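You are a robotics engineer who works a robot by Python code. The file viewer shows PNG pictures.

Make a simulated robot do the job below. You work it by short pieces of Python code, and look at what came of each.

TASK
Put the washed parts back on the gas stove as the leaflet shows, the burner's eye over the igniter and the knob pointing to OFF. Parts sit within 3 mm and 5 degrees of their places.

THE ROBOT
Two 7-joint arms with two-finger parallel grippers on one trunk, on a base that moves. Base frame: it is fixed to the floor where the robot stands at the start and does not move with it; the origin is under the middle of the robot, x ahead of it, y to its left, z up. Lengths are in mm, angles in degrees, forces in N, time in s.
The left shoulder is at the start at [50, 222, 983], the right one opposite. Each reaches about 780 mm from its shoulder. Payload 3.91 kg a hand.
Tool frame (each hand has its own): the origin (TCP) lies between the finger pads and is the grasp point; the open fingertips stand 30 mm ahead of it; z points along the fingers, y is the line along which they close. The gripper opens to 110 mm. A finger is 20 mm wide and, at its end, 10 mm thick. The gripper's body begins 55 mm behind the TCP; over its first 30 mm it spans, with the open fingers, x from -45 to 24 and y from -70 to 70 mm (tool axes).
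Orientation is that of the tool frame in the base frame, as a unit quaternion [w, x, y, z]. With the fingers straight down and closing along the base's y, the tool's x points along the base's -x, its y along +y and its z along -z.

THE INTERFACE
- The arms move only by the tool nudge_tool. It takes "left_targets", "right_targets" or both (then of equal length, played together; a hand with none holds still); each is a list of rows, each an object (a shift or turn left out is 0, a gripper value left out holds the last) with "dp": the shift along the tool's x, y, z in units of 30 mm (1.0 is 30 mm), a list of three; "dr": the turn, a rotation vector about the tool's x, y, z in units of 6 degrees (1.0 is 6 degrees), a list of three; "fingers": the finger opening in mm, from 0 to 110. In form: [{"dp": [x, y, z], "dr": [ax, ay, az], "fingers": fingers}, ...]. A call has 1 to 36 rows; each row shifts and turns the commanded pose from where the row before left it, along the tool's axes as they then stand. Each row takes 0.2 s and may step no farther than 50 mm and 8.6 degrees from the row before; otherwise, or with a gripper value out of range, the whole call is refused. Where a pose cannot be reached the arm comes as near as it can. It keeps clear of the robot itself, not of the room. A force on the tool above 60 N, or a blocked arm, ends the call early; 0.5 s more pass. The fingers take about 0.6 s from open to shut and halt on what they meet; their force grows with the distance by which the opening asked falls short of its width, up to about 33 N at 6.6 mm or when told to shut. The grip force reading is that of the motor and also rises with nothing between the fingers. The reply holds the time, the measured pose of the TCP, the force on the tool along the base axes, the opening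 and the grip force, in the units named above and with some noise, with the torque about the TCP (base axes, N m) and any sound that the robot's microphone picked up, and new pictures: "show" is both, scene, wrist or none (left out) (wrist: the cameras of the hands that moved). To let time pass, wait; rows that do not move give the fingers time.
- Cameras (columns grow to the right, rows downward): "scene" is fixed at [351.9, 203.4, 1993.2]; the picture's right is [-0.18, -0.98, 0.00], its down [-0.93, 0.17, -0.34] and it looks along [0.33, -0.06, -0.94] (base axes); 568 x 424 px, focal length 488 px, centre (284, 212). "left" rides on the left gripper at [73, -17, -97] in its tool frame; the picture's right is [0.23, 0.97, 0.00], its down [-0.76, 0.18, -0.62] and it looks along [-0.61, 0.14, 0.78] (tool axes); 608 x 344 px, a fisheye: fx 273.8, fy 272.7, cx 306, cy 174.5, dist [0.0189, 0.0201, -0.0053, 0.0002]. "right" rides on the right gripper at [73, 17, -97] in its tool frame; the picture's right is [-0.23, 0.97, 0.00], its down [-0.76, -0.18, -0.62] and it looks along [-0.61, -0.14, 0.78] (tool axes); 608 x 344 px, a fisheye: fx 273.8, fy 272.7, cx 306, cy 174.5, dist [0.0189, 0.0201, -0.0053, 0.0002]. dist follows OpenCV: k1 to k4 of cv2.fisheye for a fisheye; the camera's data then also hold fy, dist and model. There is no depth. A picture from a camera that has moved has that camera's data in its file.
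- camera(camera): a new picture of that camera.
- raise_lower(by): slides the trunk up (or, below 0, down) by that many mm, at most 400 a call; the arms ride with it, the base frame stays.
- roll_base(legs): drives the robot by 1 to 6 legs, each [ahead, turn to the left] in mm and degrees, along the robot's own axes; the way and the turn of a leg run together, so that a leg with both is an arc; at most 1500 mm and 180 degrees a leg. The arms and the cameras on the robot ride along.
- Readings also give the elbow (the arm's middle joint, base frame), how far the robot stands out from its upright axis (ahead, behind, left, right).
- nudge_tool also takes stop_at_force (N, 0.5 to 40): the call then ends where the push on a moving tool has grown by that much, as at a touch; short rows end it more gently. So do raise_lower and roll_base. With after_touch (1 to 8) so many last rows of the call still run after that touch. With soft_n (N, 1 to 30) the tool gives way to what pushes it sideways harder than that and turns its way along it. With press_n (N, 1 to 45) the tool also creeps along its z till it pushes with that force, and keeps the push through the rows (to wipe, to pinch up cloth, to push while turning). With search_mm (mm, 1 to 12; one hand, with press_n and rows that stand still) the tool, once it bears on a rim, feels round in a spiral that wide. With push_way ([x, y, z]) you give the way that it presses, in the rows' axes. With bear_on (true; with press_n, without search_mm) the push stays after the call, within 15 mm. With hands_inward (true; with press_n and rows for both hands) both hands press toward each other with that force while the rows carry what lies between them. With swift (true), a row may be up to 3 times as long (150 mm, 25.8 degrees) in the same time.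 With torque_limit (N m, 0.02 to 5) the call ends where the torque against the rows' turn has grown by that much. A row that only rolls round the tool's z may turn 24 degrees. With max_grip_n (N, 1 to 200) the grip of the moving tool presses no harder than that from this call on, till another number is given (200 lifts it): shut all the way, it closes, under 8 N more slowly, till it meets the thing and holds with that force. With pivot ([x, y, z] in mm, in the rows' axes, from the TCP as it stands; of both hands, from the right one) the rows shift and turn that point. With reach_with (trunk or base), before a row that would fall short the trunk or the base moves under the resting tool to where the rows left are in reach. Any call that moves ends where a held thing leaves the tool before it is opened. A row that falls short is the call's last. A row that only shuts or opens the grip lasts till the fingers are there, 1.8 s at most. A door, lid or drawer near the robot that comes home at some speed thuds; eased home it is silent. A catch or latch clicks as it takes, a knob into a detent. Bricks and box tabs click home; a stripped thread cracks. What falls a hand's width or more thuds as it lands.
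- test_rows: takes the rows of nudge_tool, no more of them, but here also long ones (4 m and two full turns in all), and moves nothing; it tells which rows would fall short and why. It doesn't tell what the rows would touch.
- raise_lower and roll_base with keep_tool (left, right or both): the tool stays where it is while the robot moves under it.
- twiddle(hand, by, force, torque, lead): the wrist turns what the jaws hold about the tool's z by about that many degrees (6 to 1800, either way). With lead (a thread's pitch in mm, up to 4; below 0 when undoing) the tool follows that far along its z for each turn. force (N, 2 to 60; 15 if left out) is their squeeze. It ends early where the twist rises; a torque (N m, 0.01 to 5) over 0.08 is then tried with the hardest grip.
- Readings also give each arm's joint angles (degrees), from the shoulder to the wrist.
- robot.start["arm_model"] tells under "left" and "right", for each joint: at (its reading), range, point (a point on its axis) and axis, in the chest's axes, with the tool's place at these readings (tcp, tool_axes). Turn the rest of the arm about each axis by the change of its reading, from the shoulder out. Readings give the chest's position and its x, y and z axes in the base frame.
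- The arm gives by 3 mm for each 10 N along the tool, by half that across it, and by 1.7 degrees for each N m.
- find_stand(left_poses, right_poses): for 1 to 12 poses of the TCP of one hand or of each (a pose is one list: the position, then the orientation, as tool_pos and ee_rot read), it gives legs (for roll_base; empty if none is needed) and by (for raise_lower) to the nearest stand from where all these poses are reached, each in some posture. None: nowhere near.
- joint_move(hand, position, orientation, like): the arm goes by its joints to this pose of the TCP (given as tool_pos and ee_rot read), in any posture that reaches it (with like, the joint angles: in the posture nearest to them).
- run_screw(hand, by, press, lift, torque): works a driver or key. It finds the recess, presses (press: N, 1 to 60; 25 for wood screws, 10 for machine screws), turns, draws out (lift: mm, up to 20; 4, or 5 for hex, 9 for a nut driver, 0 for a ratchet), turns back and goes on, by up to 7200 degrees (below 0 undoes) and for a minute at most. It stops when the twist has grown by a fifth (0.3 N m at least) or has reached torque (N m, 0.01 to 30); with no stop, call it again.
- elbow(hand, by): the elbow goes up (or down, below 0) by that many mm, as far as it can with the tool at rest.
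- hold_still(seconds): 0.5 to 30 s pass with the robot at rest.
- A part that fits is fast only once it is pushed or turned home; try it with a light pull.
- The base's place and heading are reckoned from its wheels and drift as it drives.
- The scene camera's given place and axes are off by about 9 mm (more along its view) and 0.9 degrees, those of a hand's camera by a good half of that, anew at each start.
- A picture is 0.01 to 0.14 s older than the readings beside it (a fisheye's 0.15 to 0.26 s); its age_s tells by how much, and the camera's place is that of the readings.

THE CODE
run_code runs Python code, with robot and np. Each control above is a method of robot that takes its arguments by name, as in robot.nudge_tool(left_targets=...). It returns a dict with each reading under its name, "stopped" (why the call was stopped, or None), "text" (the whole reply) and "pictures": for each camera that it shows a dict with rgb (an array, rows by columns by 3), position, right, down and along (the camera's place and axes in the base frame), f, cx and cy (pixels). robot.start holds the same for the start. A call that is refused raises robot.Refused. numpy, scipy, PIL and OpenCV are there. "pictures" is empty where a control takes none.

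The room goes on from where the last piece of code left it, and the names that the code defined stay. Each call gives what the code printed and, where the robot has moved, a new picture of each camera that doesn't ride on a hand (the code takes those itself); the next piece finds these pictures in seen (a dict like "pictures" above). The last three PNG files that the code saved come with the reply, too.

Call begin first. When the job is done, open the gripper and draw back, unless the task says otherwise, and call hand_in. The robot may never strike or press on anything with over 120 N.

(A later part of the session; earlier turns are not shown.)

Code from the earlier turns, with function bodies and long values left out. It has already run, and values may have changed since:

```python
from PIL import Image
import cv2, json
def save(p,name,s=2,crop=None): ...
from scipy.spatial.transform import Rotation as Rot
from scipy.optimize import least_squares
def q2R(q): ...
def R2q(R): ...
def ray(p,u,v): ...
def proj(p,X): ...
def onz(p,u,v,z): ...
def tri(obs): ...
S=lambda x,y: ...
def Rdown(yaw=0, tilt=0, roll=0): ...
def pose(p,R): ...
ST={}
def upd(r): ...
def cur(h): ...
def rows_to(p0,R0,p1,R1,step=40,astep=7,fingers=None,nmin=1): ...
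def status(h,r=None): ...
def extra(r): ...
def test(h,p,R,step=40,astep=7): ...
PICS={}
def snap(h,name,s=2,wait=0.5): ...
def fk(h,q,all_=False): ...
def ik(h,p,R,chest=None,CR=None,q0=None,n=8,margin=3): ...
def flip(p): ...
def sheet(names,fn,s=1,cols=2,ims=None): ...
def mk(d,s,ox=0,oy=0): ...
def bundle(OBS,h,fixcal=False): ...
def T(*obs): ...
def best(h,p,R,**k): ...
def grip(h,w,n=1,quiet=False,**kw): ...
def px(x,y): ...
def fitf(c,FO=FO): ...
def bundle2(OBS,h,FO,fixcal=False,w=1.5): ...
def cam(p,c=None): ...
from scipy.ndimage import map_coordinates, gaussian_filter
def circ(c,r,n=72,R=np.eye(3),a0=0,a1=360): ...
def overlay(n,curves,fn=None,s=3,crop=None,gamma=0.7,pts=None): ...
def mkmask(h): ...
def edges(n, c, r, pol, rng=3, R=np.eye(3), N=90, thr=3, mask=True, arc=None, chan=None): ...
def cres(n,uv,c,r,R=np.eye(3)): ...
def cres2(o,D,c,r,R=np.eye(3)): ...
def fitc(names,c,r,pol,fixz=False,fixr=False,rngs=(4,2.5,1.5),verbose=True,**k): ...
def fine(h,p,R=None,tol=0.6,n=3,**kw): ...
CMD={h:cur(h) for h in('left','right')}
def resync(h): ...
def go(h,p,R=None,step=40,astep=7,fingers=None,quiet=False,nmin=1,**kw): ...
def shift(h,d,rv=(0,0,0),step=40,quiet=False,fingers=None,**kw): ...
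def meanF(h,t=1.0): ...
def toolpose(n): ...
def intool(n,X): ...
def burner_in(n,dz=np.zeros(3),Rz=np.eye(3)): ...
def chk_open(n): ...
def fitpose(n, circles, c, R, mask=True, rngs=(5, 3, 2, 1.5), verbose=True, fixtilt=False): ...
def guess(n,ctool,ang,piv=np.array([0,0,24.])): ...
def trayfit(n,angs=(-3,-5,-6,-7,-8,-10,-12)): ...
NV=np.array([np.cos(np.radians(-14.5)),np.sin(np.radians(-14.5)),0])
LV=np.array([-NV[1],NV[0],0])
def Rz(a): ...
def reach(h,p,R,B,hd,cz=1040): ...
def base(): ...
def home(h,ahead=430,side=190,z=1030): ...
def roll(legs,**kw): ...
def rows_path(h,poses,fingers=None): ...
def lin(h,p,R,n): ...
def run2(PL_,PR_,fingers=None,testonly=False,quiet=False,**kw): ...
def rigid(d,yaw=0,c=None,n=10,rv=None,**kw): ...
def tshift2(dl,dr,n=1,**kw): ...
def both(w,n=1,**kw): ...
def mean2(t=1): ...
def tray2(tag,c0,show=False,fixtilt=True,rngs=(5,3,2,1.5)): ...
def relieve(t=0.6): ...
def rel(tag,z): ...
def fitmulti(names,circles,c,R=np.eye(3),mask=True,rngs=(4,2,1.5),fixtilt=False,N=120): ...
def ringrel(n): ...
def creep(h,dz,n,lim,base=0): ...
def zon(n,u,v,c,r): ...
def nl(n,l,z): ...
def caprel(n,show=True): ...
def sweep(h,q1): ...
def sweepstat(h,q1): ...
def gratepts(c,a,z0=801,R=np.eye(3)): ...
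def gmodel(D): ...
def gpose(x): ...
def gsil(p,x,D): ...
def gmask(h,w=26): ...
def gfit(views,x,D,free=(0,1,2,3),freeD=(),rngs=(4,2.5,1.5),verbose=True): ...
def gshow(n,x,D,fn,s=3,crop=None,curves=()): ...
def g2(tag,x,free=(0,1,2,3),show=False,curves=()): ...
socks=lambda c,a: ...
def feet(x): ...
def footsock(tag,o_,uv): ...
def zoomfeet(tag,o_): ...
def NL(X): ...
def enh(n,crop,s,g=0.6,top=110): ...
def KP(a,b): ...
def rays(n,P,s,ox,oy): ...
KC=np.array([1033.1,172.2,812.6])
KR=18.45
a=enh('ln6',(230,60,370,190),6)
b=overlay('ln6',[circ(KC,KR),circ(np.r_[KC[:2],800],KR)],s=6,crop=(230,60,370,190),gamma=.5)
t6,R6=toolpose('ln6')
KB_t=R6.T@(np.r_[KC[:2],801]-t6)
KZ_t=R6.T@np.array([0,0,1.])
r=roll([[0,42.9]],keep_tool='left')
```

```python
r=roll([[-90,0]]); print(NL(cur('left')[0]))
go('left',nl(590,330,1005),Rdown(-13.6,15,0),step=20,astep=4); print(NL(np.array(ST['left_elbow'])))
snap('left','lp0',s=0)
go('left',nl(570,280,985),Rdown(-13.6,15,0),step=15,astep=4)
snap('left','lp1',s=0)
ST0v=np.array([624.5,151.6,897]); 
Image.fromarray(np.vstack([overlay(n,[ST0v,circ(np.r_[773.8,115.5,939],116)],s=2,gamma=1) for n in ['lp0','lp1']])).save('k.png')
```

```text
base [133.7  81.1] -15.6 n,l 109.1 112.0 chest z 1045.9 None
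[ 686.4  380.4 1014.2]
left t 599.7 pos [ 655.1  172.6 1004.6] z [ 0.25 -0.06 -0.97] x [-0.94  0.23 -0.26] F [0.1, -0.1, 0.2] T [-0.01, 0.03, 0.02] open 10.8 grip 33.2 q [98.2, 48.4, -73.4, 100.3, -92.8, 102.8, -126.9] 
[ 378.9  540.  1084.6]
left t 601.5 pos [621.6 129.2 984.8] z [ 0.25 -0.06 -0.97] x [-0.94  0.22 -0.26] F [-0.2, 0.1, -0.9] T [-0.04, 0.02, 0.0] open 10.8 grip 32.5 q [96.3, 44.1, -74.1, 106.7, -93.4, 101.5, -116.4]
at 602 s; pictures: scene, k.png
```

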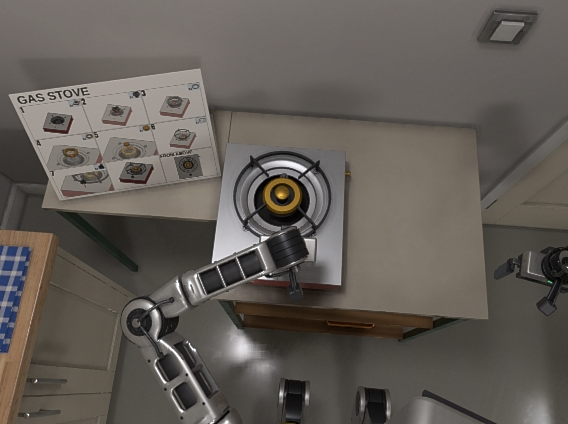

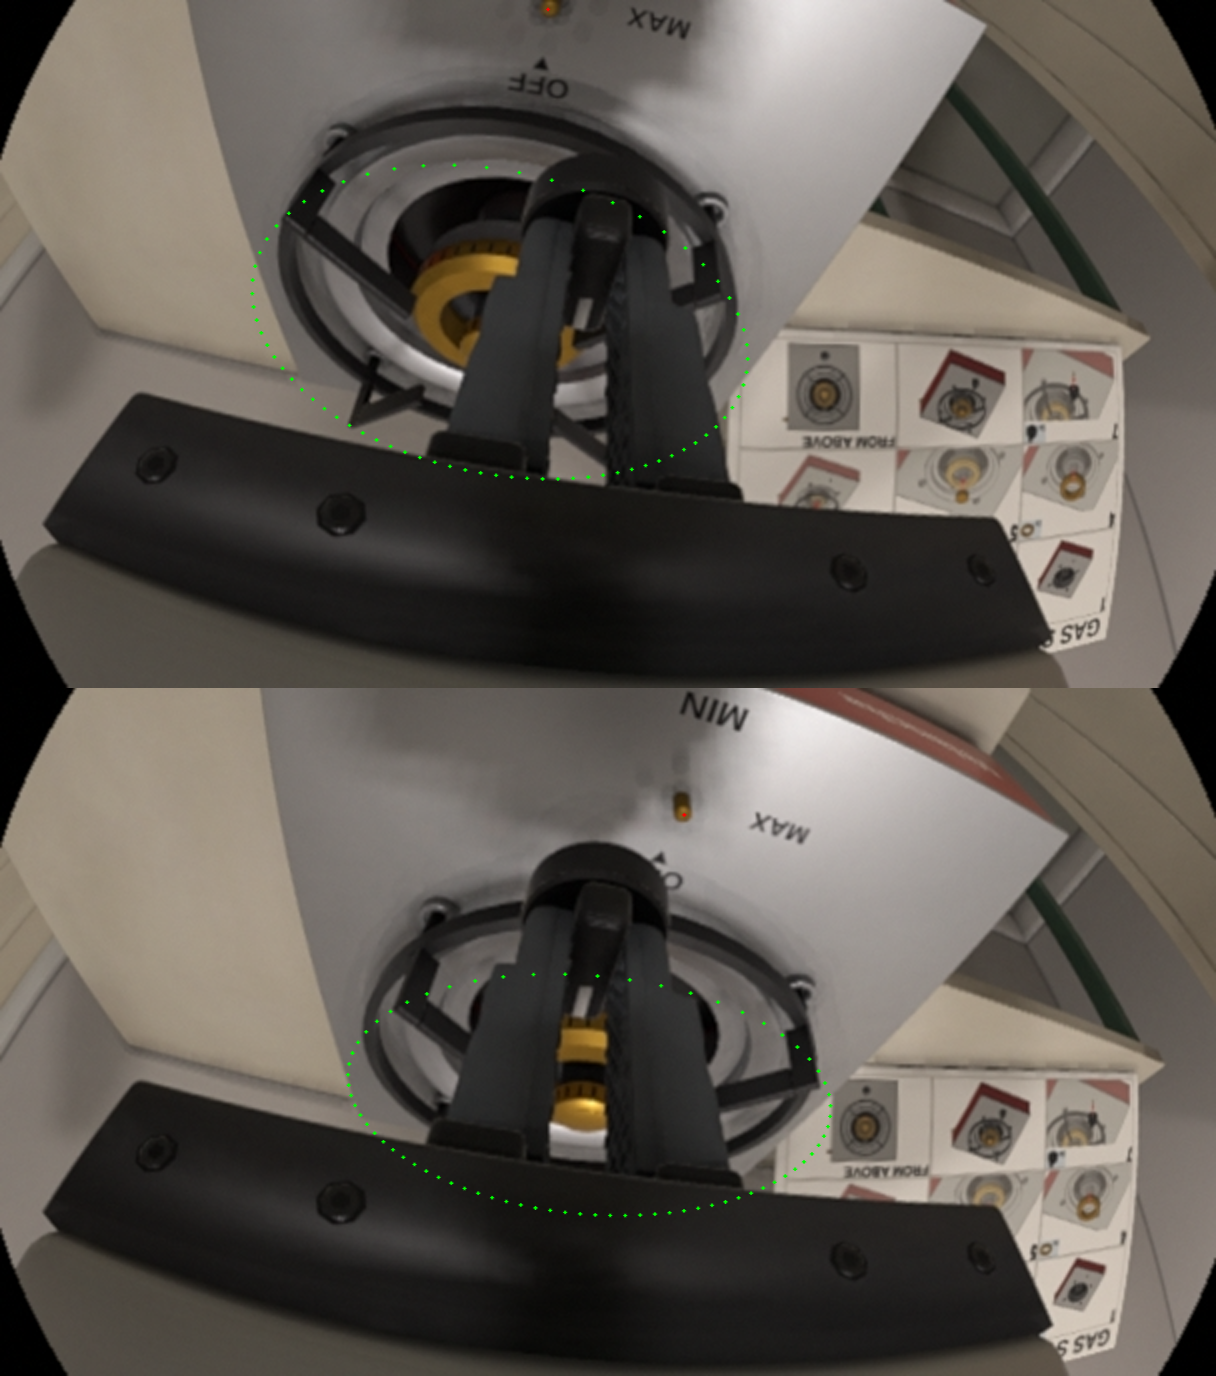

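```python
RI=Rdown(-13.6,15,0)
go('left',nl(565,262,960),RI,step=10); snap('left','lp2',s=0)
go('left',nl(562,303,972),RI,step=10); snap('left','lp3',s=0)
go('left',nl(562,345,960),RI,step=10); snap('left','lp4',s=0)
ims=[];ORG={}
for n in ['lp1','lp2','lp3','lp4']:
    u=proj(cam(n),ST0v-[0,0,6]); o=(int(u[0])-20,int(u[1])-20); ORG[n]=o
    ims.append(cv2.resize(PICS[n]['rgb'][o[1]:o[1]+40,o[0]:o[0]+40],None,fx=10,fy=10,interpolation=cv2.INTER_CUBIC))
print(ORG); Image.fromarray(np.hstack(ims)).save('k.png')
sheet(['lp1','lp2','lp3','lp4'],'k2.png',1.3)
```

```text
left t 603.0 pos [612.5 111.4 961.6] z [ 0.25 -0.06 -0.97] x [-0.94  0.22 -0.26] F [-0.9, -0.3, -0.3] T [0.02, -0.04, 0.04] open 10.8 grip 32.8 q [94.0, 42.1, -75.6, 108.7, -95.8, 99.4, -112.7] 
left t 605.0 pos [619.3 151.1 973. ] z [ 0.25 -0.07 -0.97] x [-0.94  0.22 -0.26] F [0.1, 0.0, -0.2] T [0.0, 0.05, 0.0] open 10.8 grip 33.1 q [94.4, 48.8, -73.8, 110.1, -94.0, 100.3, -117.8] 
left t 606.8 pos [629.3 193.1 960.4] z [ 0.25 -0.06 -0.97] x [-0.94  0.23 -0.26] F [0.1, -0.2, -0.1] T [-0.01, -0.01, -0.01] open 10.8 grip 33.5 q [92.3, 56.1, -73.5, 111.3, -94.8, 98.5, -124.6] 
{'lp1': (321, 38), 'lp2': (349, 71), 'lp3': (286, 48), 'lp4': (214, 47)}
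at 607 s; pictures: scene, k.png, k2.png
```

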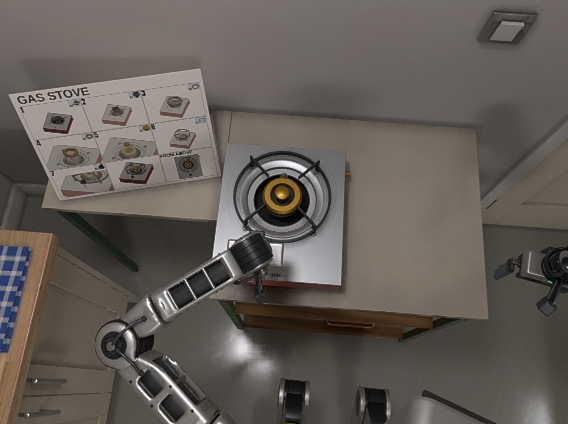

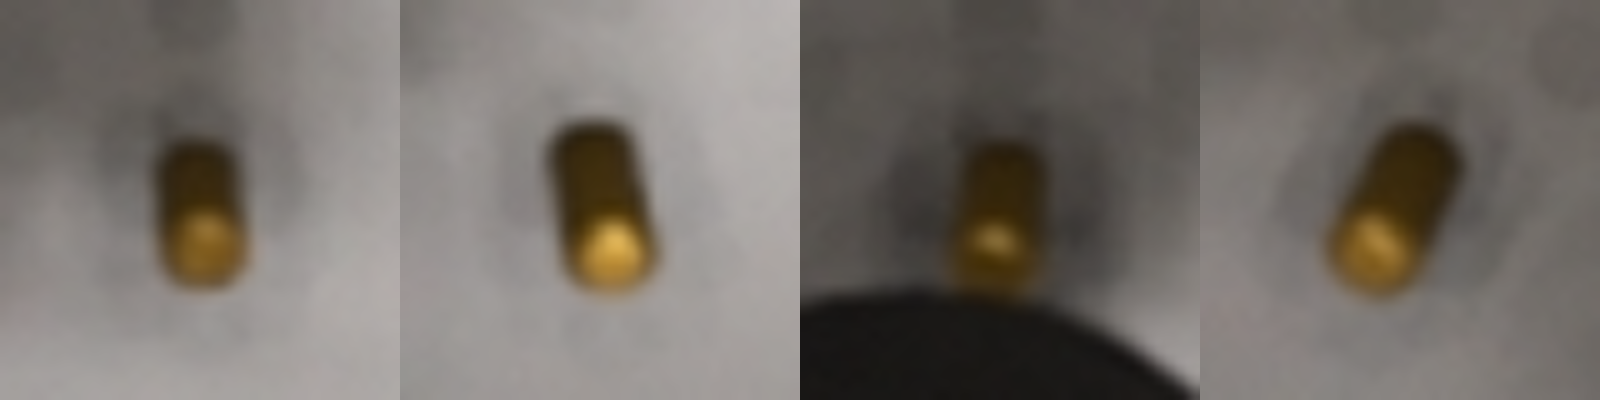

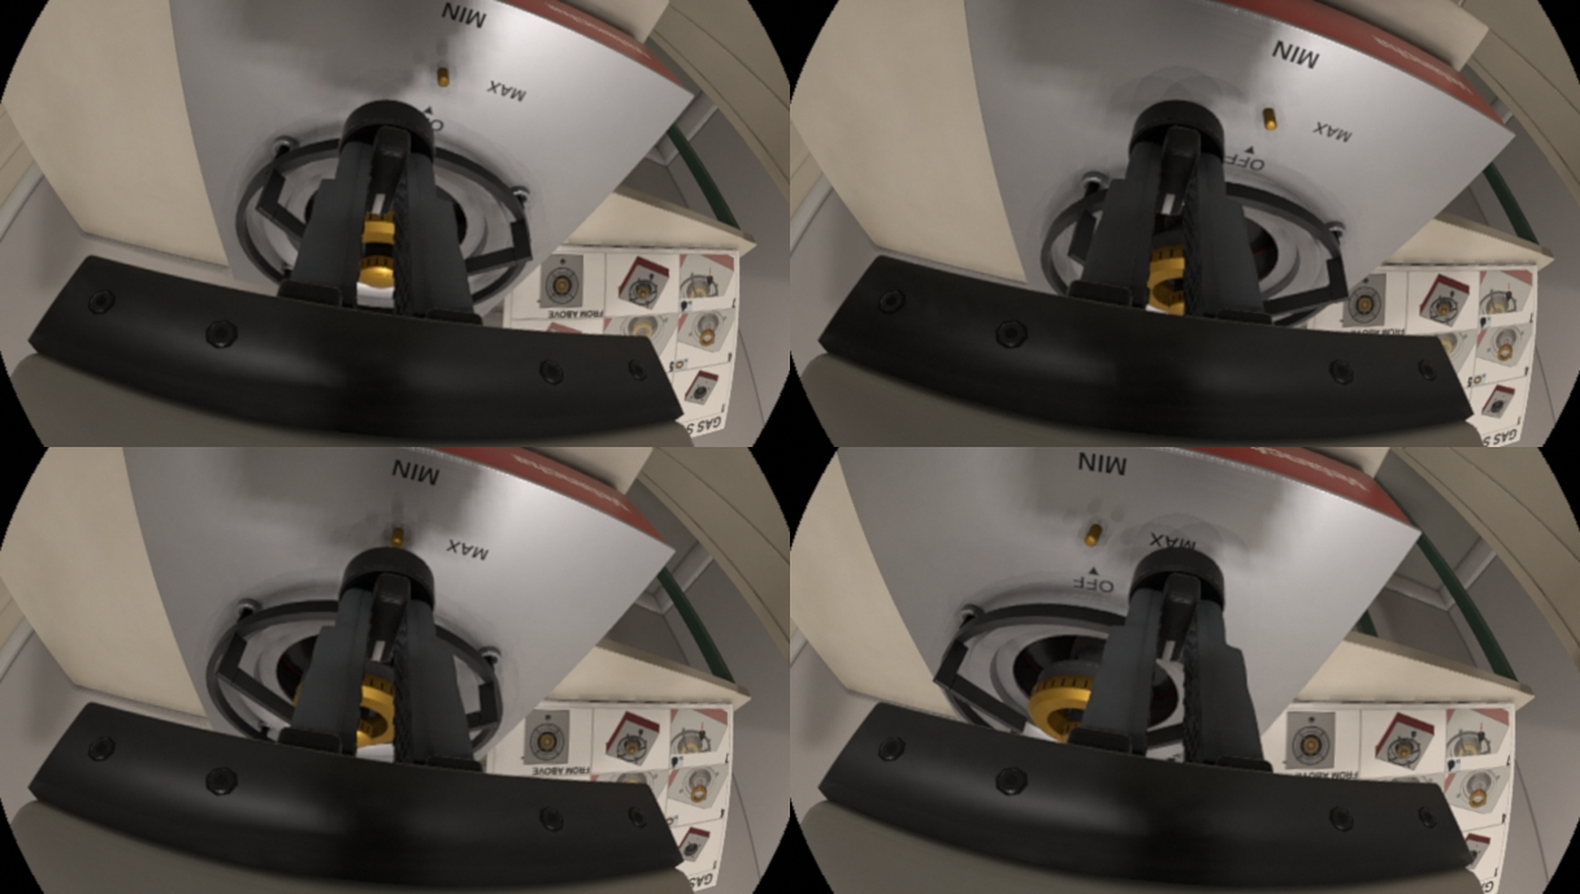

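```python
names=['lp1','lp2','lp3','lp4']
def TT(P): return T(*[(n,p[0],p[1],10,400*i-ORG[n][0]*10,-ORG[n][1]*10) for i,(n,p) in enumerate(zip(names,P))])
top,e=TT([(204,251),(611,254),(996,260),(1375,255)]); print('top',top,e)
foot,e=TT([(197,174),(591,157),(1003,178),(1418,163)]); print('foot',foot,e)
# OFF triangle centroid
obs=[]
for n in ['lp0','lp1','lp2','lp4']:
    p=cam(n); g=p['rgb'].astype(float).mean(2); u=proj(p,np.r_[foot[:2]+27*np.array([np.cos(np.radians(-13.6)),np.sin(np.radians(-13.6))]),foot[2]])
    for it in range(3):
        x0,y0=int(round(u[0])),int(round(u[1])); w=g[y0-5:y0+5,x0-6:x0+7]; bg=np.percentile(w,70); W=np.clip(bg*0.85-w,0,None)
        yy,xx=np.mgrid[y0-5:y0+5,x0-6:x0+7]; u=np.array([(W*xx).sum(),(W*yy).sum()])/W.sum()
    obs.append((p,u[0],u[1])); print(n,u,onz(p,*u,885))
X,e=tri(obs); print('tri',X,np.round(e,1)); d=X-(top+foot)/2; print('heading',np.degrees(np.arctan2(d[1],d[0])),np.hypot(*d[:2]))
ims=[overlay(n,[circ(top,3.1,24),circ(np.r_[top[:2],885],3.1,24)],s=10,crop=(ORG[n][0],ORG[n][1],ORG[n][0]+40,ORG[n][1]+40),gamma=.8) for n in names]
Image.fromarray(np.hstack(ims)).save('k.png')
# stove edges for heading
def linefit(n,A,B,pol,N=40,rng=5):
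    p=cam(n); g=gaussian_filter(p['rgb'].astype(float)@np.array([1,0,-1.]),.7); out=[]
    for t in np.linspace(0,1,N):
        X=A+(B-A)*t; u=proj(p,X); v=proj(p,X+(B-A)*.01)-u; nn=np.array([v[1],-v[0]])/np.linalg.norm(v)
        if not(8<u[0]<600 and 6<u[1]<190): continue
        s=np.arange(-rng,rng,.1); q=u+s[:,None]*nn; f=lambda d:map_coordinates(g,[(q+d*nn)[:,1],(q+d*nn)[:,0]],order=1,mode='nearest')
        dd=np.abs(f(.7)-f(-.7)); k=np.argmax(dd)
        if dd[k]>5: out.append(onz(p,*q[k],885))
    return np.array(out)
for n in ['lp1','lp2','lp3']:
    P=linefit(n,nl(520,153,885),nl(780,157,885),0)
    if len(P)>5:
        a=np.polyfit(P@NV,P@LV,1); print(n,'right edge heading',-14.5+np.degrees(np.arctan(a[0])),len(P),np.std(P@LV-np.polyval(a,P@NV)))
```

```text
top [624.42 151.11 896.51] [0.1 0.1 0.3 0.3]
foot [624.43 151.07 885.94] [0.1 0.1 0.5 0.4]
lp0 [270.27  32.14] [650.03 145.5  885.  ]
lp1 [322.87  88.65] [654.26 140.18 885.  ]
lp2 [353.59 115.51] [650.5  144.84 885.  ]
lp4 [233.18  95.64] [650.02 144.37 885.  ]
tri [651.81 143.53 884.04] [2.1 4.2 1.5 0.9]
heading -15.431573825738347 28.40792720037994
lp1 right edge heading -14.05800009518428 34 0.27866185760385204
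lp2 right edge heading -14.06140925381135 30 0.17224714992329707
lp3 right edge heading -14.06975337537638 34 0.24321454859827638
at 607 s; pictures: k.png
```

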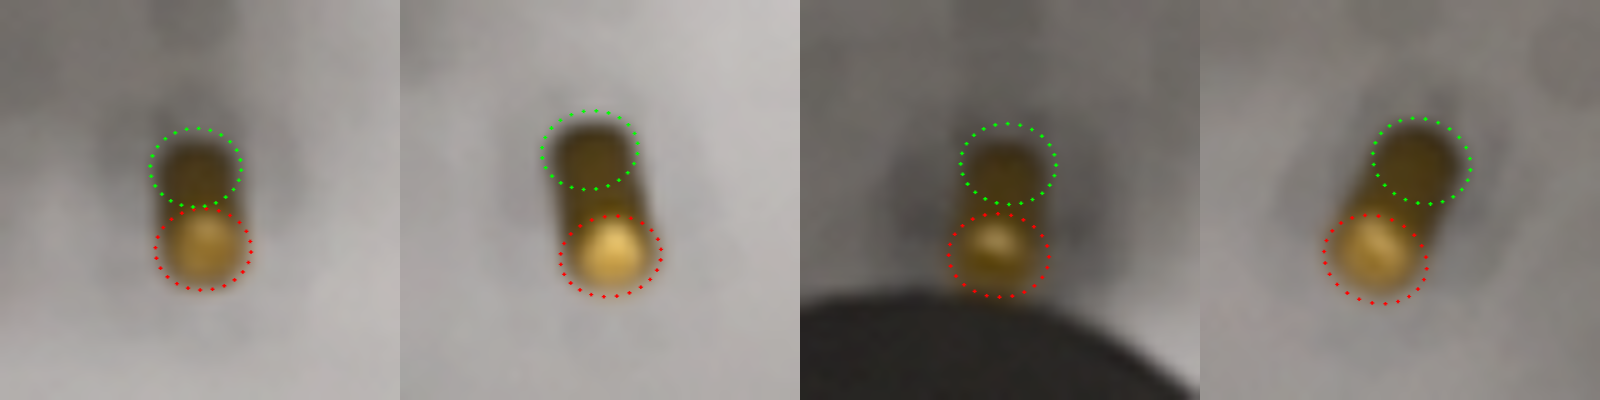

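```python
STEM=np.array([624.42,151.1,896.5])
def kR(): 
    z=KZ_t/np.linalg.norm(KZ_t); x=np.array([-1.,0,0]); x-=z*(x@z); x/=np.linalg.norm(x); return np.c_[x,np.cross(z,x),z]
KRt=kR()
def kcurves(n,KB=None,r=18.3):
    t,R=toolpose(n); KB=KB_t if KB is None else KB; c=t+R@KB; A=R@KRt
    return [circ(c,r,60,A),circ(c+11.5*A[:,2],r,60,A),np.array([c+26*A[:,2]+s*A[:,0] for s in np.linspace(-17,17,18)])]
ims=[overlay(n,kcurves(n),s=8,crop=(250,65,350,175),gamma=.5) for n in ['ln8','lp2']]
Image.fromarray(np.hstack(ims)).save('k.png')
for n in ['ln8','lp2','lp1']:
    t,R=toolpose(n); c=t+R@KB_t; A=R@KRt; p=cam(n)
    uv=edges(n,c,18.3,1,3,R=A,N=60,arc=(105,255),mask=False)
    D=np.array([ray(p,*a)[1] for a in uv]); o=p['position']
    Pp=o+D*(((c-o)@A[:,2])/(D@A[:,2]))[:,None]; Q=((Pp-c)@A)[:,:2]
    s=least_squares(lambda x:np.linalg.norm(Q-x[:2],axis=1)-x[2],[0,0,18.3],loss='soft_l1',f_scale=.2); print(n,s.x,len(Q),np.abs(s.fun).mean())
    s=least_squares(lambda x:np.linalg.norm(Q-x[:2],axis=1)-18.3,[0,0],loss='soft_l1',f_scale=.2); print('  fixed r',s.x,np.abs(s.fun).mean())
```

```text
ln8 [ 0.01 -0.26 18.71] 60 0.06282793738061135
  fixed r [-0.5  -0.24] 0.11704477595089575
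lp2 [ 0.03 -0.2  18.69] 60 0.07823491244643789
  fixed r [-0.45 -0.19] 0.1184032405556616
lp1 [ 0.11 -0.17 18.74] 60 0.08555305178801938
  fixed r [-0.43 -0.16] 0.13690401346618827
at 607 s; pictures: k.png
```

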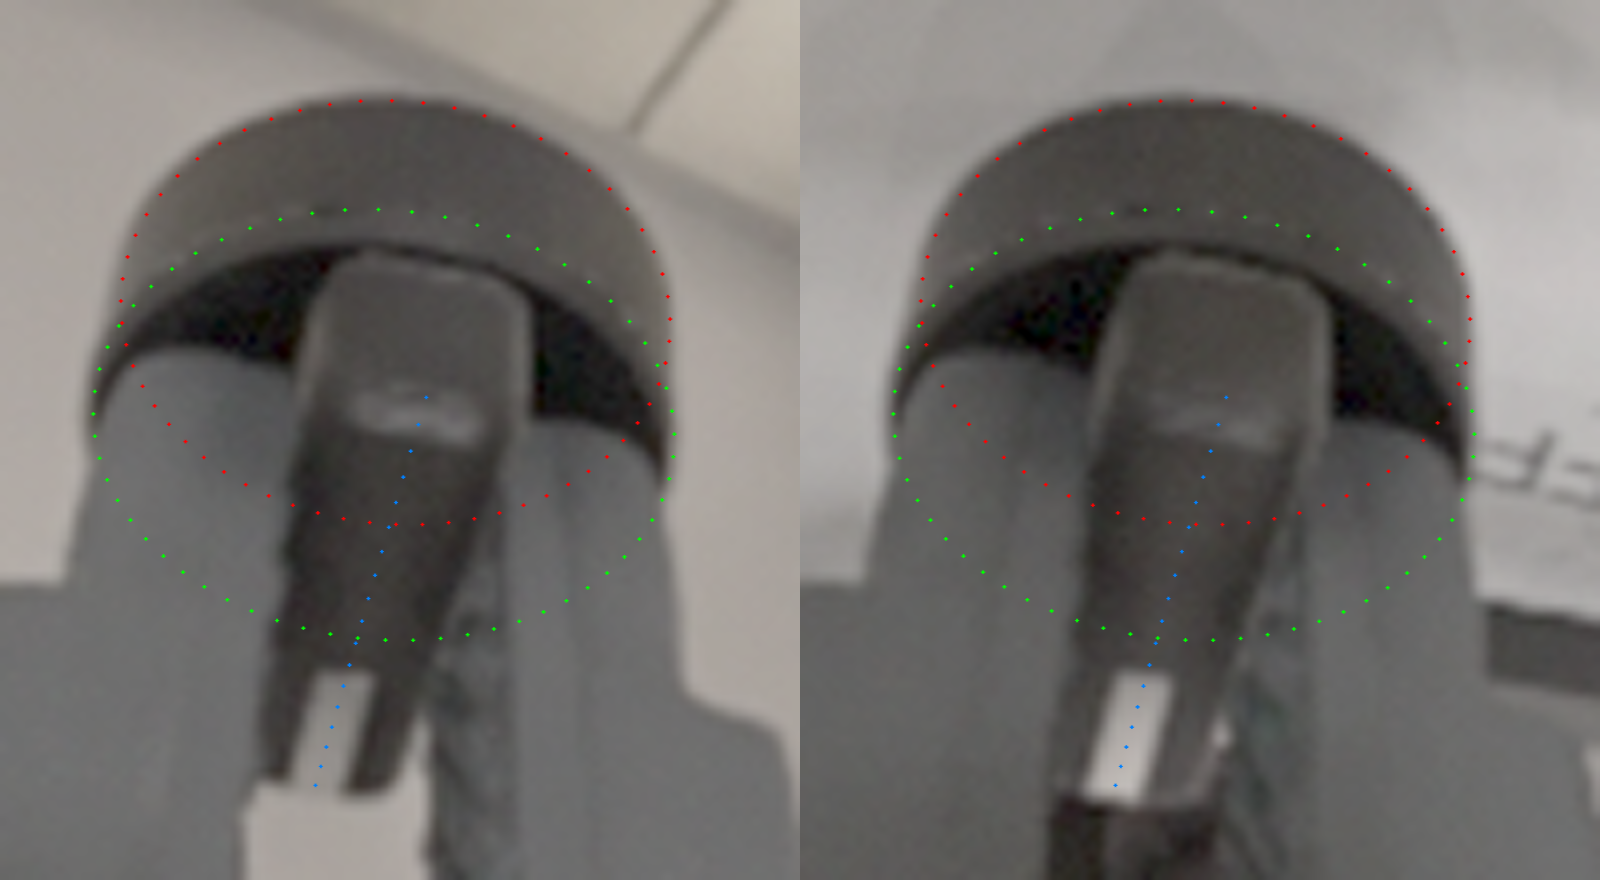

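```python
KB_t=KB_t+KRt@np.array([-0.1,-0.2,0])
RI=Rz(-14.0)@KRt.T if Rz(-14.0).shape==(3,3) else None
print(RI.round(3),Rdown(-14,15,0).round(3))
def kat(z,d=(0,0)): return np.r_[STEM[:2]+d,z]-RI@KB_t
go('left',kat(918),RI,step=8)
go('left',kat(902),RI,step=4,stop_at_force=3)
def kmeas(k=4,name='lq'):
    C=[];A=[]
    for i in range(k):
        snap('left',name,s=0,wait=0.5); t,R=toolpose(name); C.append(t+R@KB_t); A.append(Rot.from_matrix(R@KRt@Rz(14.0)).as_rotvec())
    C=np.array(C); print('knob bottom',C.mean(0).round(2),'+-',C.std(0).round(2),'err to stem',(C.mean(0)-STEM).round(2),'rot',np.degrees(np.mean(A,0)).round(2))
    return C.mean(0),np.mean(A,0)
c,a=kmeas()
overlay('lq',kcurves('lq')+[circ(STEM,3,12)],'k.png',s=5,crop=(200,0,400,175),gamma=.7)
```

```text
[[-0.94  0.24  0.26]
 [ 0.23  0.97 -0.06]
 [-0.26  0.   -0.96]] [[-0.94  0.24  0.25]
 [ 0.23  0.97 -0.06]
 [-0.26  0.   -0.97]]
left t 608.8 pos [620.7 153.6 962.9] z [ 0.25 -0.06 -0.97] x [-0.94  0.23 -0.26] F [0.4, 0.2, -0.2] T [-0.02, -0.01, -0.02] open 10.8 grip 33.5 q [92.8, 49.4, -74.6, 110.8, -95.6, 99.1, -118.5] 
left t 610.3 pos [620.6 152.2 946.6] z [ 0.25 -0.06 -0.97] x [-0.94  0.23 -0.26] F [0.1, -0.4, -0.7] T [0.02, -0.04, -0.04] open 10.8 grip 32.9 q [91.0, 49.9, -75.4, 112.0, -97.2, 97.4, -117.9] 
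knob bottom [625.27 151.24 902.71] +- [0.02 0.02 0.02] err to stem [0.85 0.14 6.21] rot [0.16 0.34 0.08]
at 612 s; pictures: scene, k.png
```

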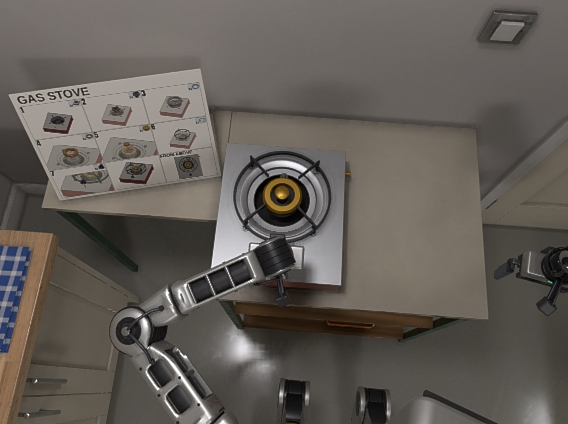

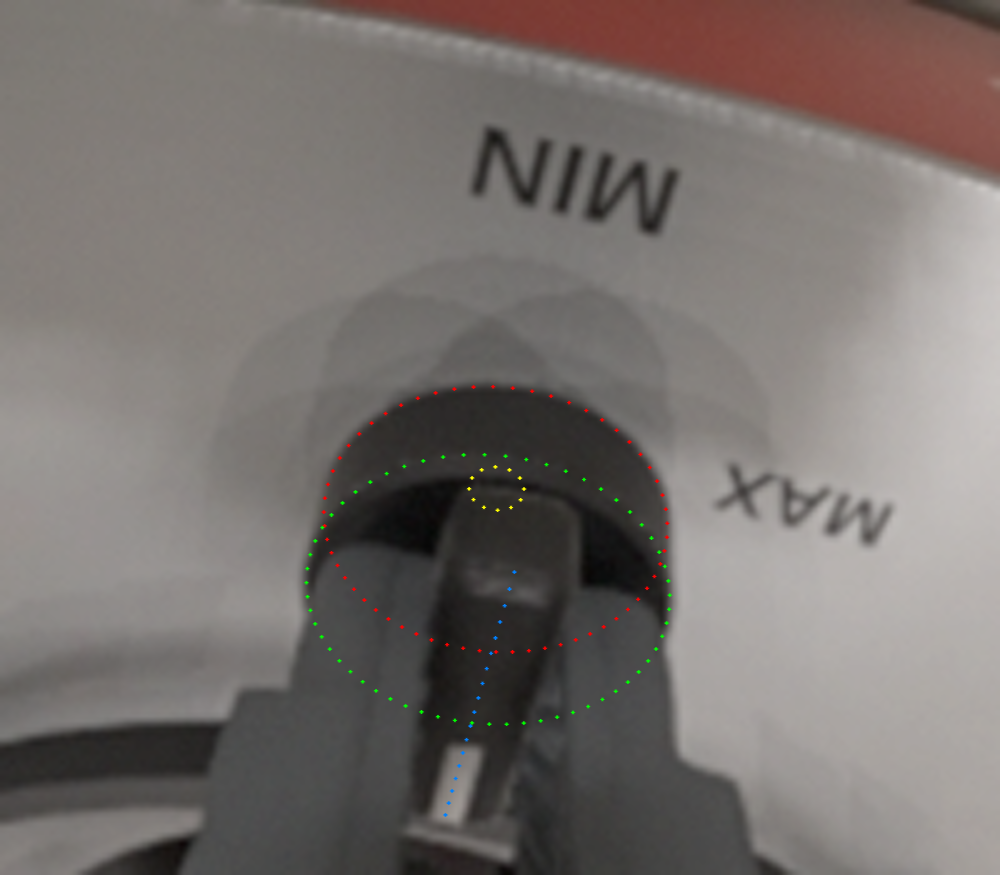

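```python
def ortho(n,c,w,h,res=0.2,z=885.8):
    a=np.radians(-14); ex=np.array([np.cos(a),np.sin(a),0]); ey=np.array([-np.sin(a),np.cos(a),0])
    I,J=np.mgrid[-h/2:h/2:res,-w/2:w/2:res]; X=np.r_[STEM[:2],z]+(c[0]-I)[...,None]*ex+(c[1]-J)[...,None]*ey
    uv=proj(cam(n),X.reshape(-1,3)); g=PICS[n]['rgb'].astype(float).mean(2)
    return map_coordinates(g,[uv[:,1],uv[:,0]],order=3,mode='nearest').reshape(I.shape).astype(np.float32)
def hp(a): return (a/gaussian_filter(a,20)-1).astype(np.float32)
def loff(n,refs=('lp1','lp2','lp3')):
    out=[]
    for nm,c in (('MIN',(-42,0)),('MAX',(0,42))):
        o=[]
        for r in refs:
            A=hp(ortho(r,c,32,18)); B=hp(ortho(n,c,42,28)); m=cv2.matchTemplate(B,A,cv2.TM_CCOEFF_NORMED); k=np.unravel_index(m.argmax(),m.shape)
            o.append([-(k[0]-25)*.2,-(k[1]-25)*.2,m.max()])
        print(nm,np.round(o,2).tolist()); out.append(np.mean(o,0)[:2])
    return np.mean(out,0)
d=loff('lq'); print('lettering appears shifted (along, left)',d)
Image.fromarray(np.hstack([np.clip(ortho(n,(-15,15),100,90,.25),0,255).astype(np.uint8) for n in ['lp2','lp3','lq']])).save('k.png')
```

```text
MIN [[0.4, 0.2, 0.65], [0.0, 0.2, 0.85], [0.0, 0.4, 0.82]]
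MAX [[0.4, 0.0, 0.95], [0.4, 0.0, 0.95], [-0.2, 0.2, 0.98]]
lettering appears shifted (along, left) [0.17 0.17]
at 612 s; pictures: k.png
```

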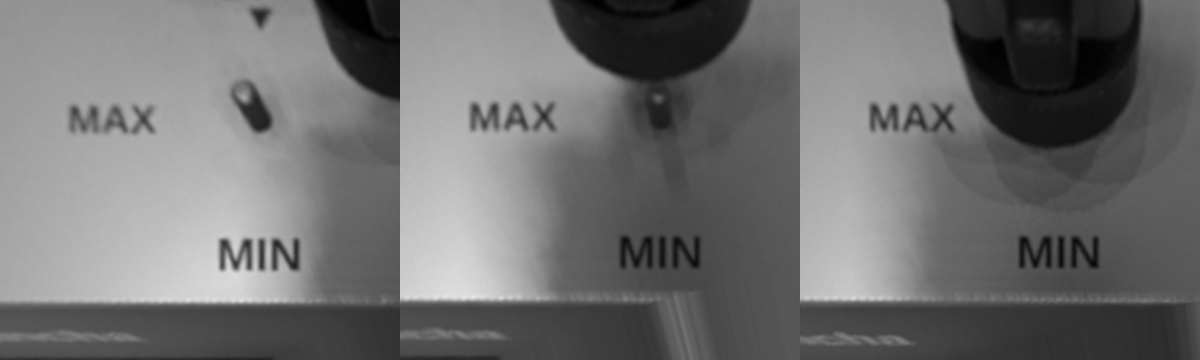

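```python
EX=Rz(-14.0)[:,0]; EY=Rz(-14.0)[:,1]
shift('left',-0.6*EX-0.17*EY+[0,0,-4.5],step=2)
print('knob bottom cmd',(CMD['left'][0]+CMD['left'][1]@KB_t).round(1))
hit=creep('left',1.0,8,3.0)
print('knob bottom cmd',(CMD['left'][0]+CMD['left'][1]@KB_t).round(1),hit)
c,a=kmeas(1,'lq1'); print(loff('lq1'))
overlay('lq1',kcurves('lq1')+[circ(STEM,3,12)],'k.png',s=5,crop=(200,0,400,175),gamma=.7)
```

```text
left t 613.2 pos [620.9 151.4 942.3] z [ 0.25 -0.06 -0.97] x [-0.94  0.23 -0.26] F [0.2, -0.6, 0.5] T [0.03, 0.02, 0.0] open 10.8 grip 32.9 q [90.4, 50.0, -75.7, 112.2, -97.8, 96.9, -117.8] 
knob bottom cmd [623.8 151.1 897.5]
  cmd [619.4 152.9 941.1] z 940.9 F [ 0.18  0.27 -0.39] T [0.01, 0.02, -0.01]
  cmd [619.4 152.9 940.1] z 940.4 F [-0.74  0.33  1.75] T [0.0, 0.07, -0.01]
  cmd [619.4 152.9 939.1] z 939.8 F [-2.1  -1.13  2.5 ] T [-0.02, 0.09, -0.06]
  cmd [619.4 152.9 938.1] z 938.7 F [-0.92 -0.25  0.44] T [-0.01, 0.07, -0.02]
  cmd [619.4 152.9 937.1] z 937.2 F [-0.44 -0.56  0.11] T [-0.04, 0.03, 0.06]
  cmd [619.4 152.9 936.1] z 935.1 F [-2.37 -0.24  0.93] T [0.03, 0.12, 0.0]
  cmd [619.4 152.9 935.1] z 934.1 F [-3.13  0.37  0.88] T [0.02, 0.12, -0.03]
  cmd [619.4 152.9 934.1] z 933.6 F [-0.85  0.18  0.28] T [0.03, 0.03, 0.01]
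knob bottom cmd [623.8 151.1 889.5] False
knob bottom [623.06 151.92 889.75] +- [0. 0. 0.] err to stem [-1.36  0.82 -6.75] rot [-0.03  0.16 -0.01]
MIN [[-1.2, 0.4, 0.64], [-1.6, 0.4, 0.81], [-1.6, 0.6, 0.8]]
MAX [[-1.2, 0.4, 0.95], [-1.0, 0.4, 0.96], [-1.6, 0.6, 0.98]]
[-1.37  0.47]
at 622 s; pictures: scene, k.png
```

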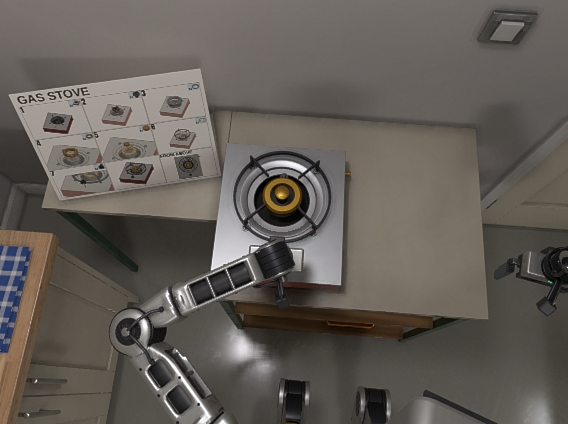

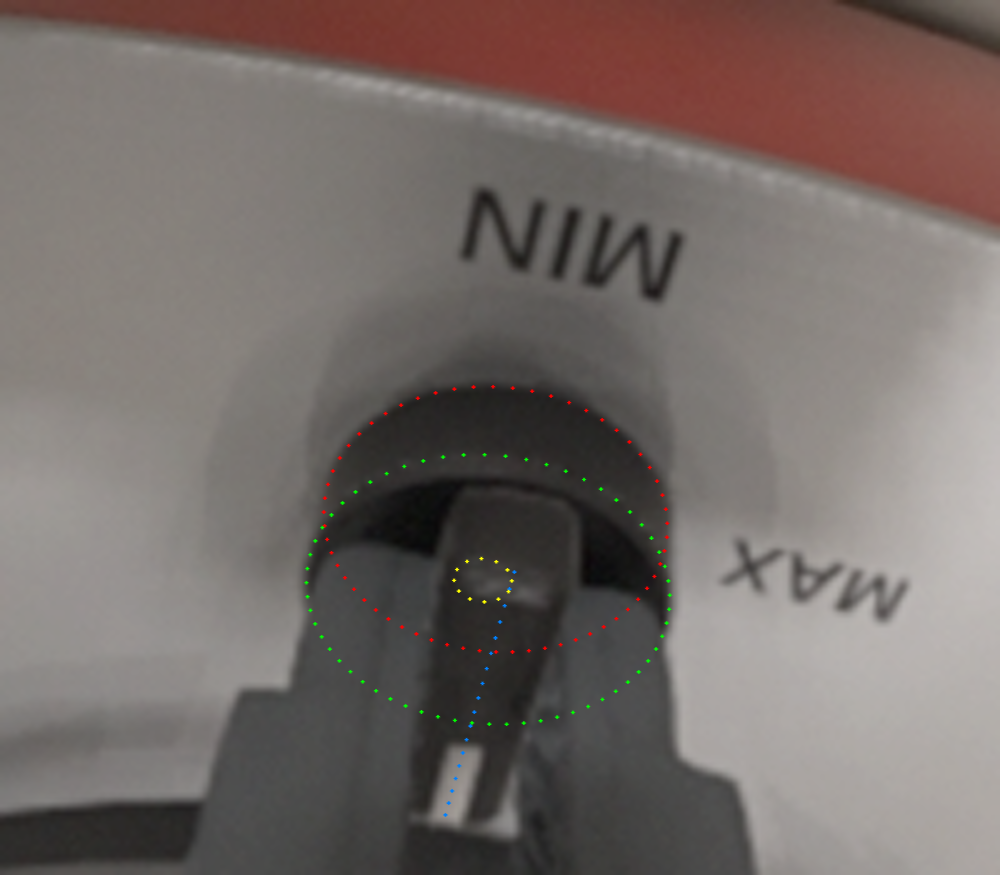

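```python
shift('left',-0.25*EX,quiet=True)
hit=creep('left',1.0,8,5.0)
print('knob bottom cmd',(CMD['left'][0]+CMD['left'][1]@KB_t).round(1),hit)
c,a=kmeas(1,'lq2'); print(loff('lq2'))
overlay('lq2',kcurves('lq2')+[circ(STEM,3,12)],'k.png',s=5,crop=(200,0,400,175),gamma=.7)
```

```text
cmd [619.1 153.  933.1] z 932.0 F [-0.56 -0.15  0.02] T [0.02, 0.02, 0.07]
  cmd [619.1 153.  932.1] z 931.1 F [0.09 0.1  0.01] T [0.0, 0.02, -0.01]
  cmd [619.1 153.  931.1] z 931.1 F [-2.42 -1.2  -0.3 ] T [-0.03, 0.1, -0.02]
  cmd [619.1 153.  930.1] z 931.1 F [-2.9  -1.28  1.79] T [-0.06, 0.07, 0.01]
  cmd [619.1 153.  929.1] z 931.3 F [-2.99 -0.43  5.01] T [0.01, 0.06, -0.01]
knob bottom cmd [623.6 151.1 884.5] True
knob bottom [624.05 152.17 888.27] +- [0. 0. 0.] err to stem [-0.37  1.07 -8.23] rot [-0.16  0.08 -0.14]
MIN [[0.6, 1.0, 0.6], [0.0, 1.0, 0.79], [0.0, 1.2, 0.77]]
MAX [[1.0, 1.2, 0.95], [1.2, 1.4, 0.95], [0.6, 1.4, 0.98]]
[0.57 1.2 ]
at 627 s; pictures: scene, k.png
```

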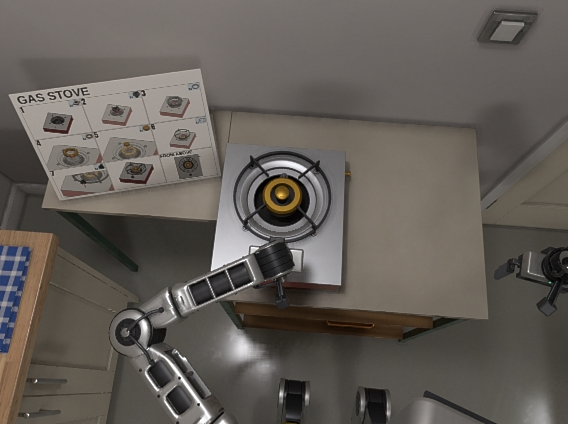

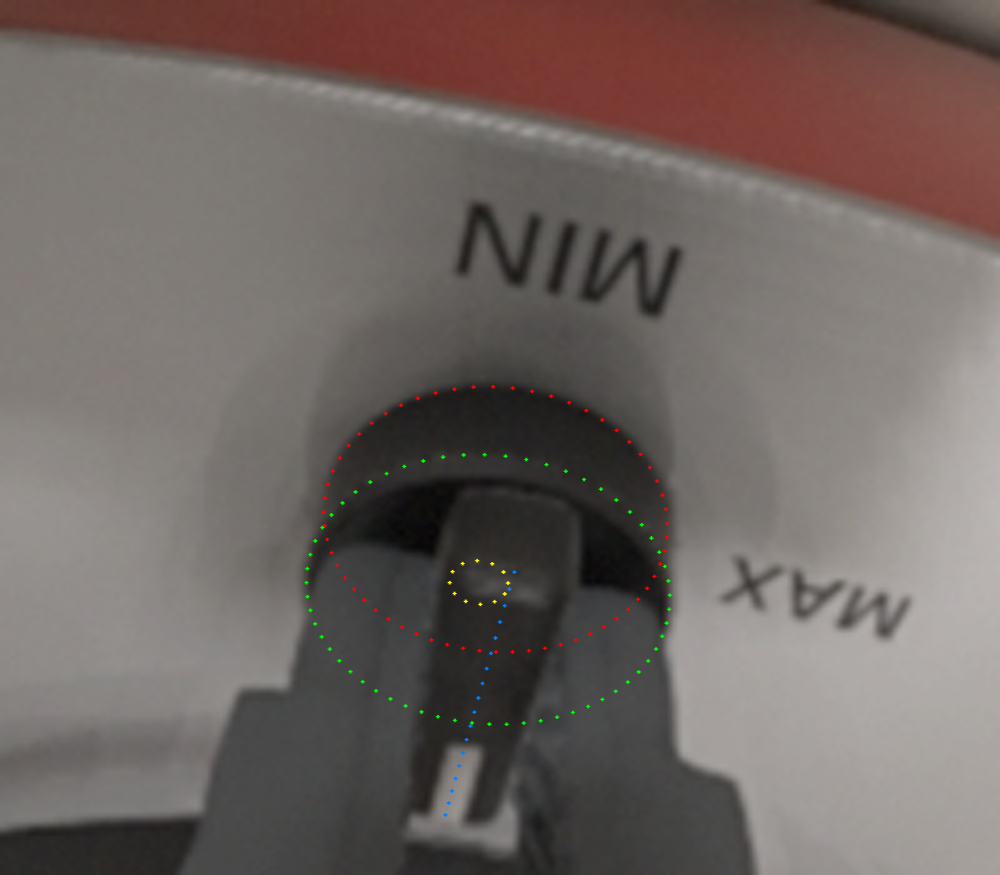

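```python
shift('left',-0.3*EX-0.15*EY,quiet=True)
hit=creep('left',1.0,4,13.0)
print('knob bottom cmd',(CMD['left'][0]+CMD['left'][1]@KB_t).round(1),hit)
c,a=kmeas(1,'lq3'); print(loff('lq3'))
z=(CMD['left'][0]+CMD['left'][1]@KB_t)[2]
shift('left',(0,0,885.4-z),step=1.5,quiet=True); print(meanF('left',0.8),ST['left_ft_torque'])
c,a=kmeas(1,'lq4'); print(loff('lq4'))
Image.fromarray(np.hstack([overlay(n,kcurves(n),s=4,crop=(200,0,400,175),gamma=.7) for n in ['lq3','lq4']])).save('k.png')
```

```text
cmd [618.8 152.9 928.1] z 931.3 F [-2.74  0.98  5.76] T [0.01, 0.07, 0.0]
  cmd [618.8 152.9 927.1] z 931.3 F [-2.76  1.35  7.12] T [0.05, 0.08, 0.0]
  cmd [618.8 152.9 926.1] z 931.3 F [-2.82  1.38  9.13] T [0.04, 0.11, -0.02]
resync; off by [-0.08  0.72  6.22] [ 0.11 -0.18  0.04]
  cmd [618.7 153.6 931.3] z 931.3 F [ 0.09  0.9  10.87] T [0.02, 0.11, -0.05]
knob bottom cmd [623.3 151.7 886.7] False
knob bottom [623.28 152.26 886.64] +- [0. 0. 0.] err to stem [-1.14  1.16 -9.86] rot [-0.13 -0.1  -0.03]
MIN [[-1.0, 0.6, 0.61], [-1.4, 0.6, 0.8], [-1.6, 0.8, 0.78]]
MAX [[-1.0, 0.6, 0.95], [-0.8, 0.6, 0.96], [-1.6, 0.8, 0.98]]
[-1.23  0.67]
[-0.19  1.12 12.88] [0.1, 0.13, -0.07]
knob bottom [623.3  152.24 886.66] +- [0. 0. 0.] err to stem [-1.12  1.14 -9.84] rot [-0.14 -0.11 -0.03]
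MIN [[-1.0, 0.6, 0.61], [-1.4, 0.6, 0.8], [-1.4, 0.8, 0.77]]
MAX [[-1.0, 0.6, 0.95], [-0.8, 0.6, 0.96], [-1.4, 0.8, 0.98]]
[-1.17  0.67]
at 632 s; pictures: scene, k.png
```

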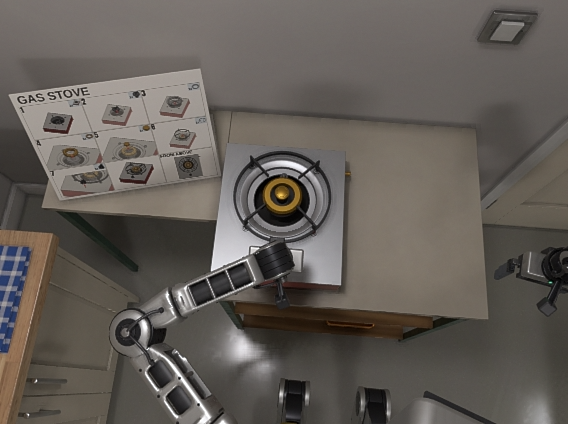

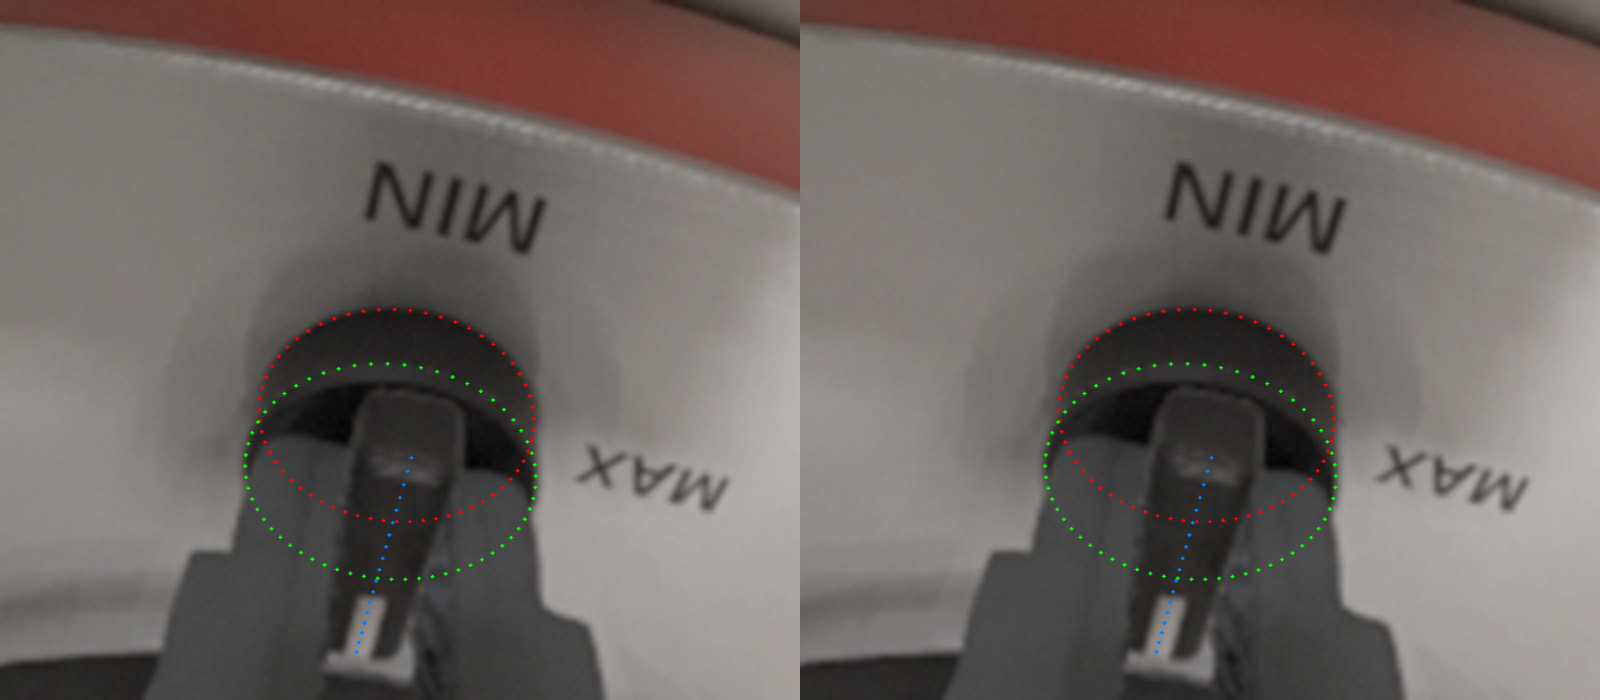

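```python
for i in range(8):
    shift('left',(0,0,1.5 if i<3 else 0.7),quiet=True); f=meanF('left',0.5); print(f,ST['left_tool_pos'])
    if f[2]<1.8: break
grip('left',0,n=2,max_grip_n=8,quiet=True)
grip('left',16,n=3,quiet=True); grip('left',28,n=2); print(meanF('left',0.5))
resync('left'); snap('left','lq5',s=0)
shift('left',(0,0,25),step=5)
snap('left','lq6',s=0)
Image.fromarray(np.hstack([overlay(n,[circ(np.r_[STEM[:2],886.3],18.5)],s=4,crop=(200,0,400,175),gamma=.6) for n in ['lq5','lq6']])).save('k.png')
```

```text
[-0.18  1.06 10.7 ] [618.7, 153.6, 931.3]
[-0.11  2.72  7.25] [618.7, 153.5, 931.3]
[-0.43  2.85  5.33] [618.7, 153.5, 931.3]
[-1.26  2.21  4.66] [619.2, 153.5, 931.6]
[0.15 2.99 2.17] [619.2, 153.5, 931.6]
[-0.01  2.55  1.84] [619.2, 153.5, 931.6]
[-0.11  2.76  2.13] [619.2, 153.5, 931.6]
resync; off by [ 0.5  -0.1  -6.36] [-0.12  0.14 -0.11]
[-0.17  2.59  0.43] [619.2, 153.5, 931.6]
left t 641.8 pos [617.6 152.5 931.2] z [ 0.26 -0.06 -0.96] x [-0.94  0.24 -0.26] F [-0.5, -0.2, -0.1] T [-0.01, -0.04, 0.01] open 28.0 grip 0.1 q [89.1, 50.4, -76.1, 113.4, -99.3, 95.6, -117.2] 
[-0.05 -0.03  0.04]
left t 644.2 pos [618.9 151.8 956.6] z [ 0.26 -0.06 -0.96] x [-0.94  0.24 -0.26] F [0.9, -0.3, -1.5] T [-0.04, 0.03, -0.03] open 28.0 grip 0.1 q [91.6, 49.6, -74.5, 111.9, -96.8, 98.3, -118.0]
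at 645 s; pictures: scene, k.png
```

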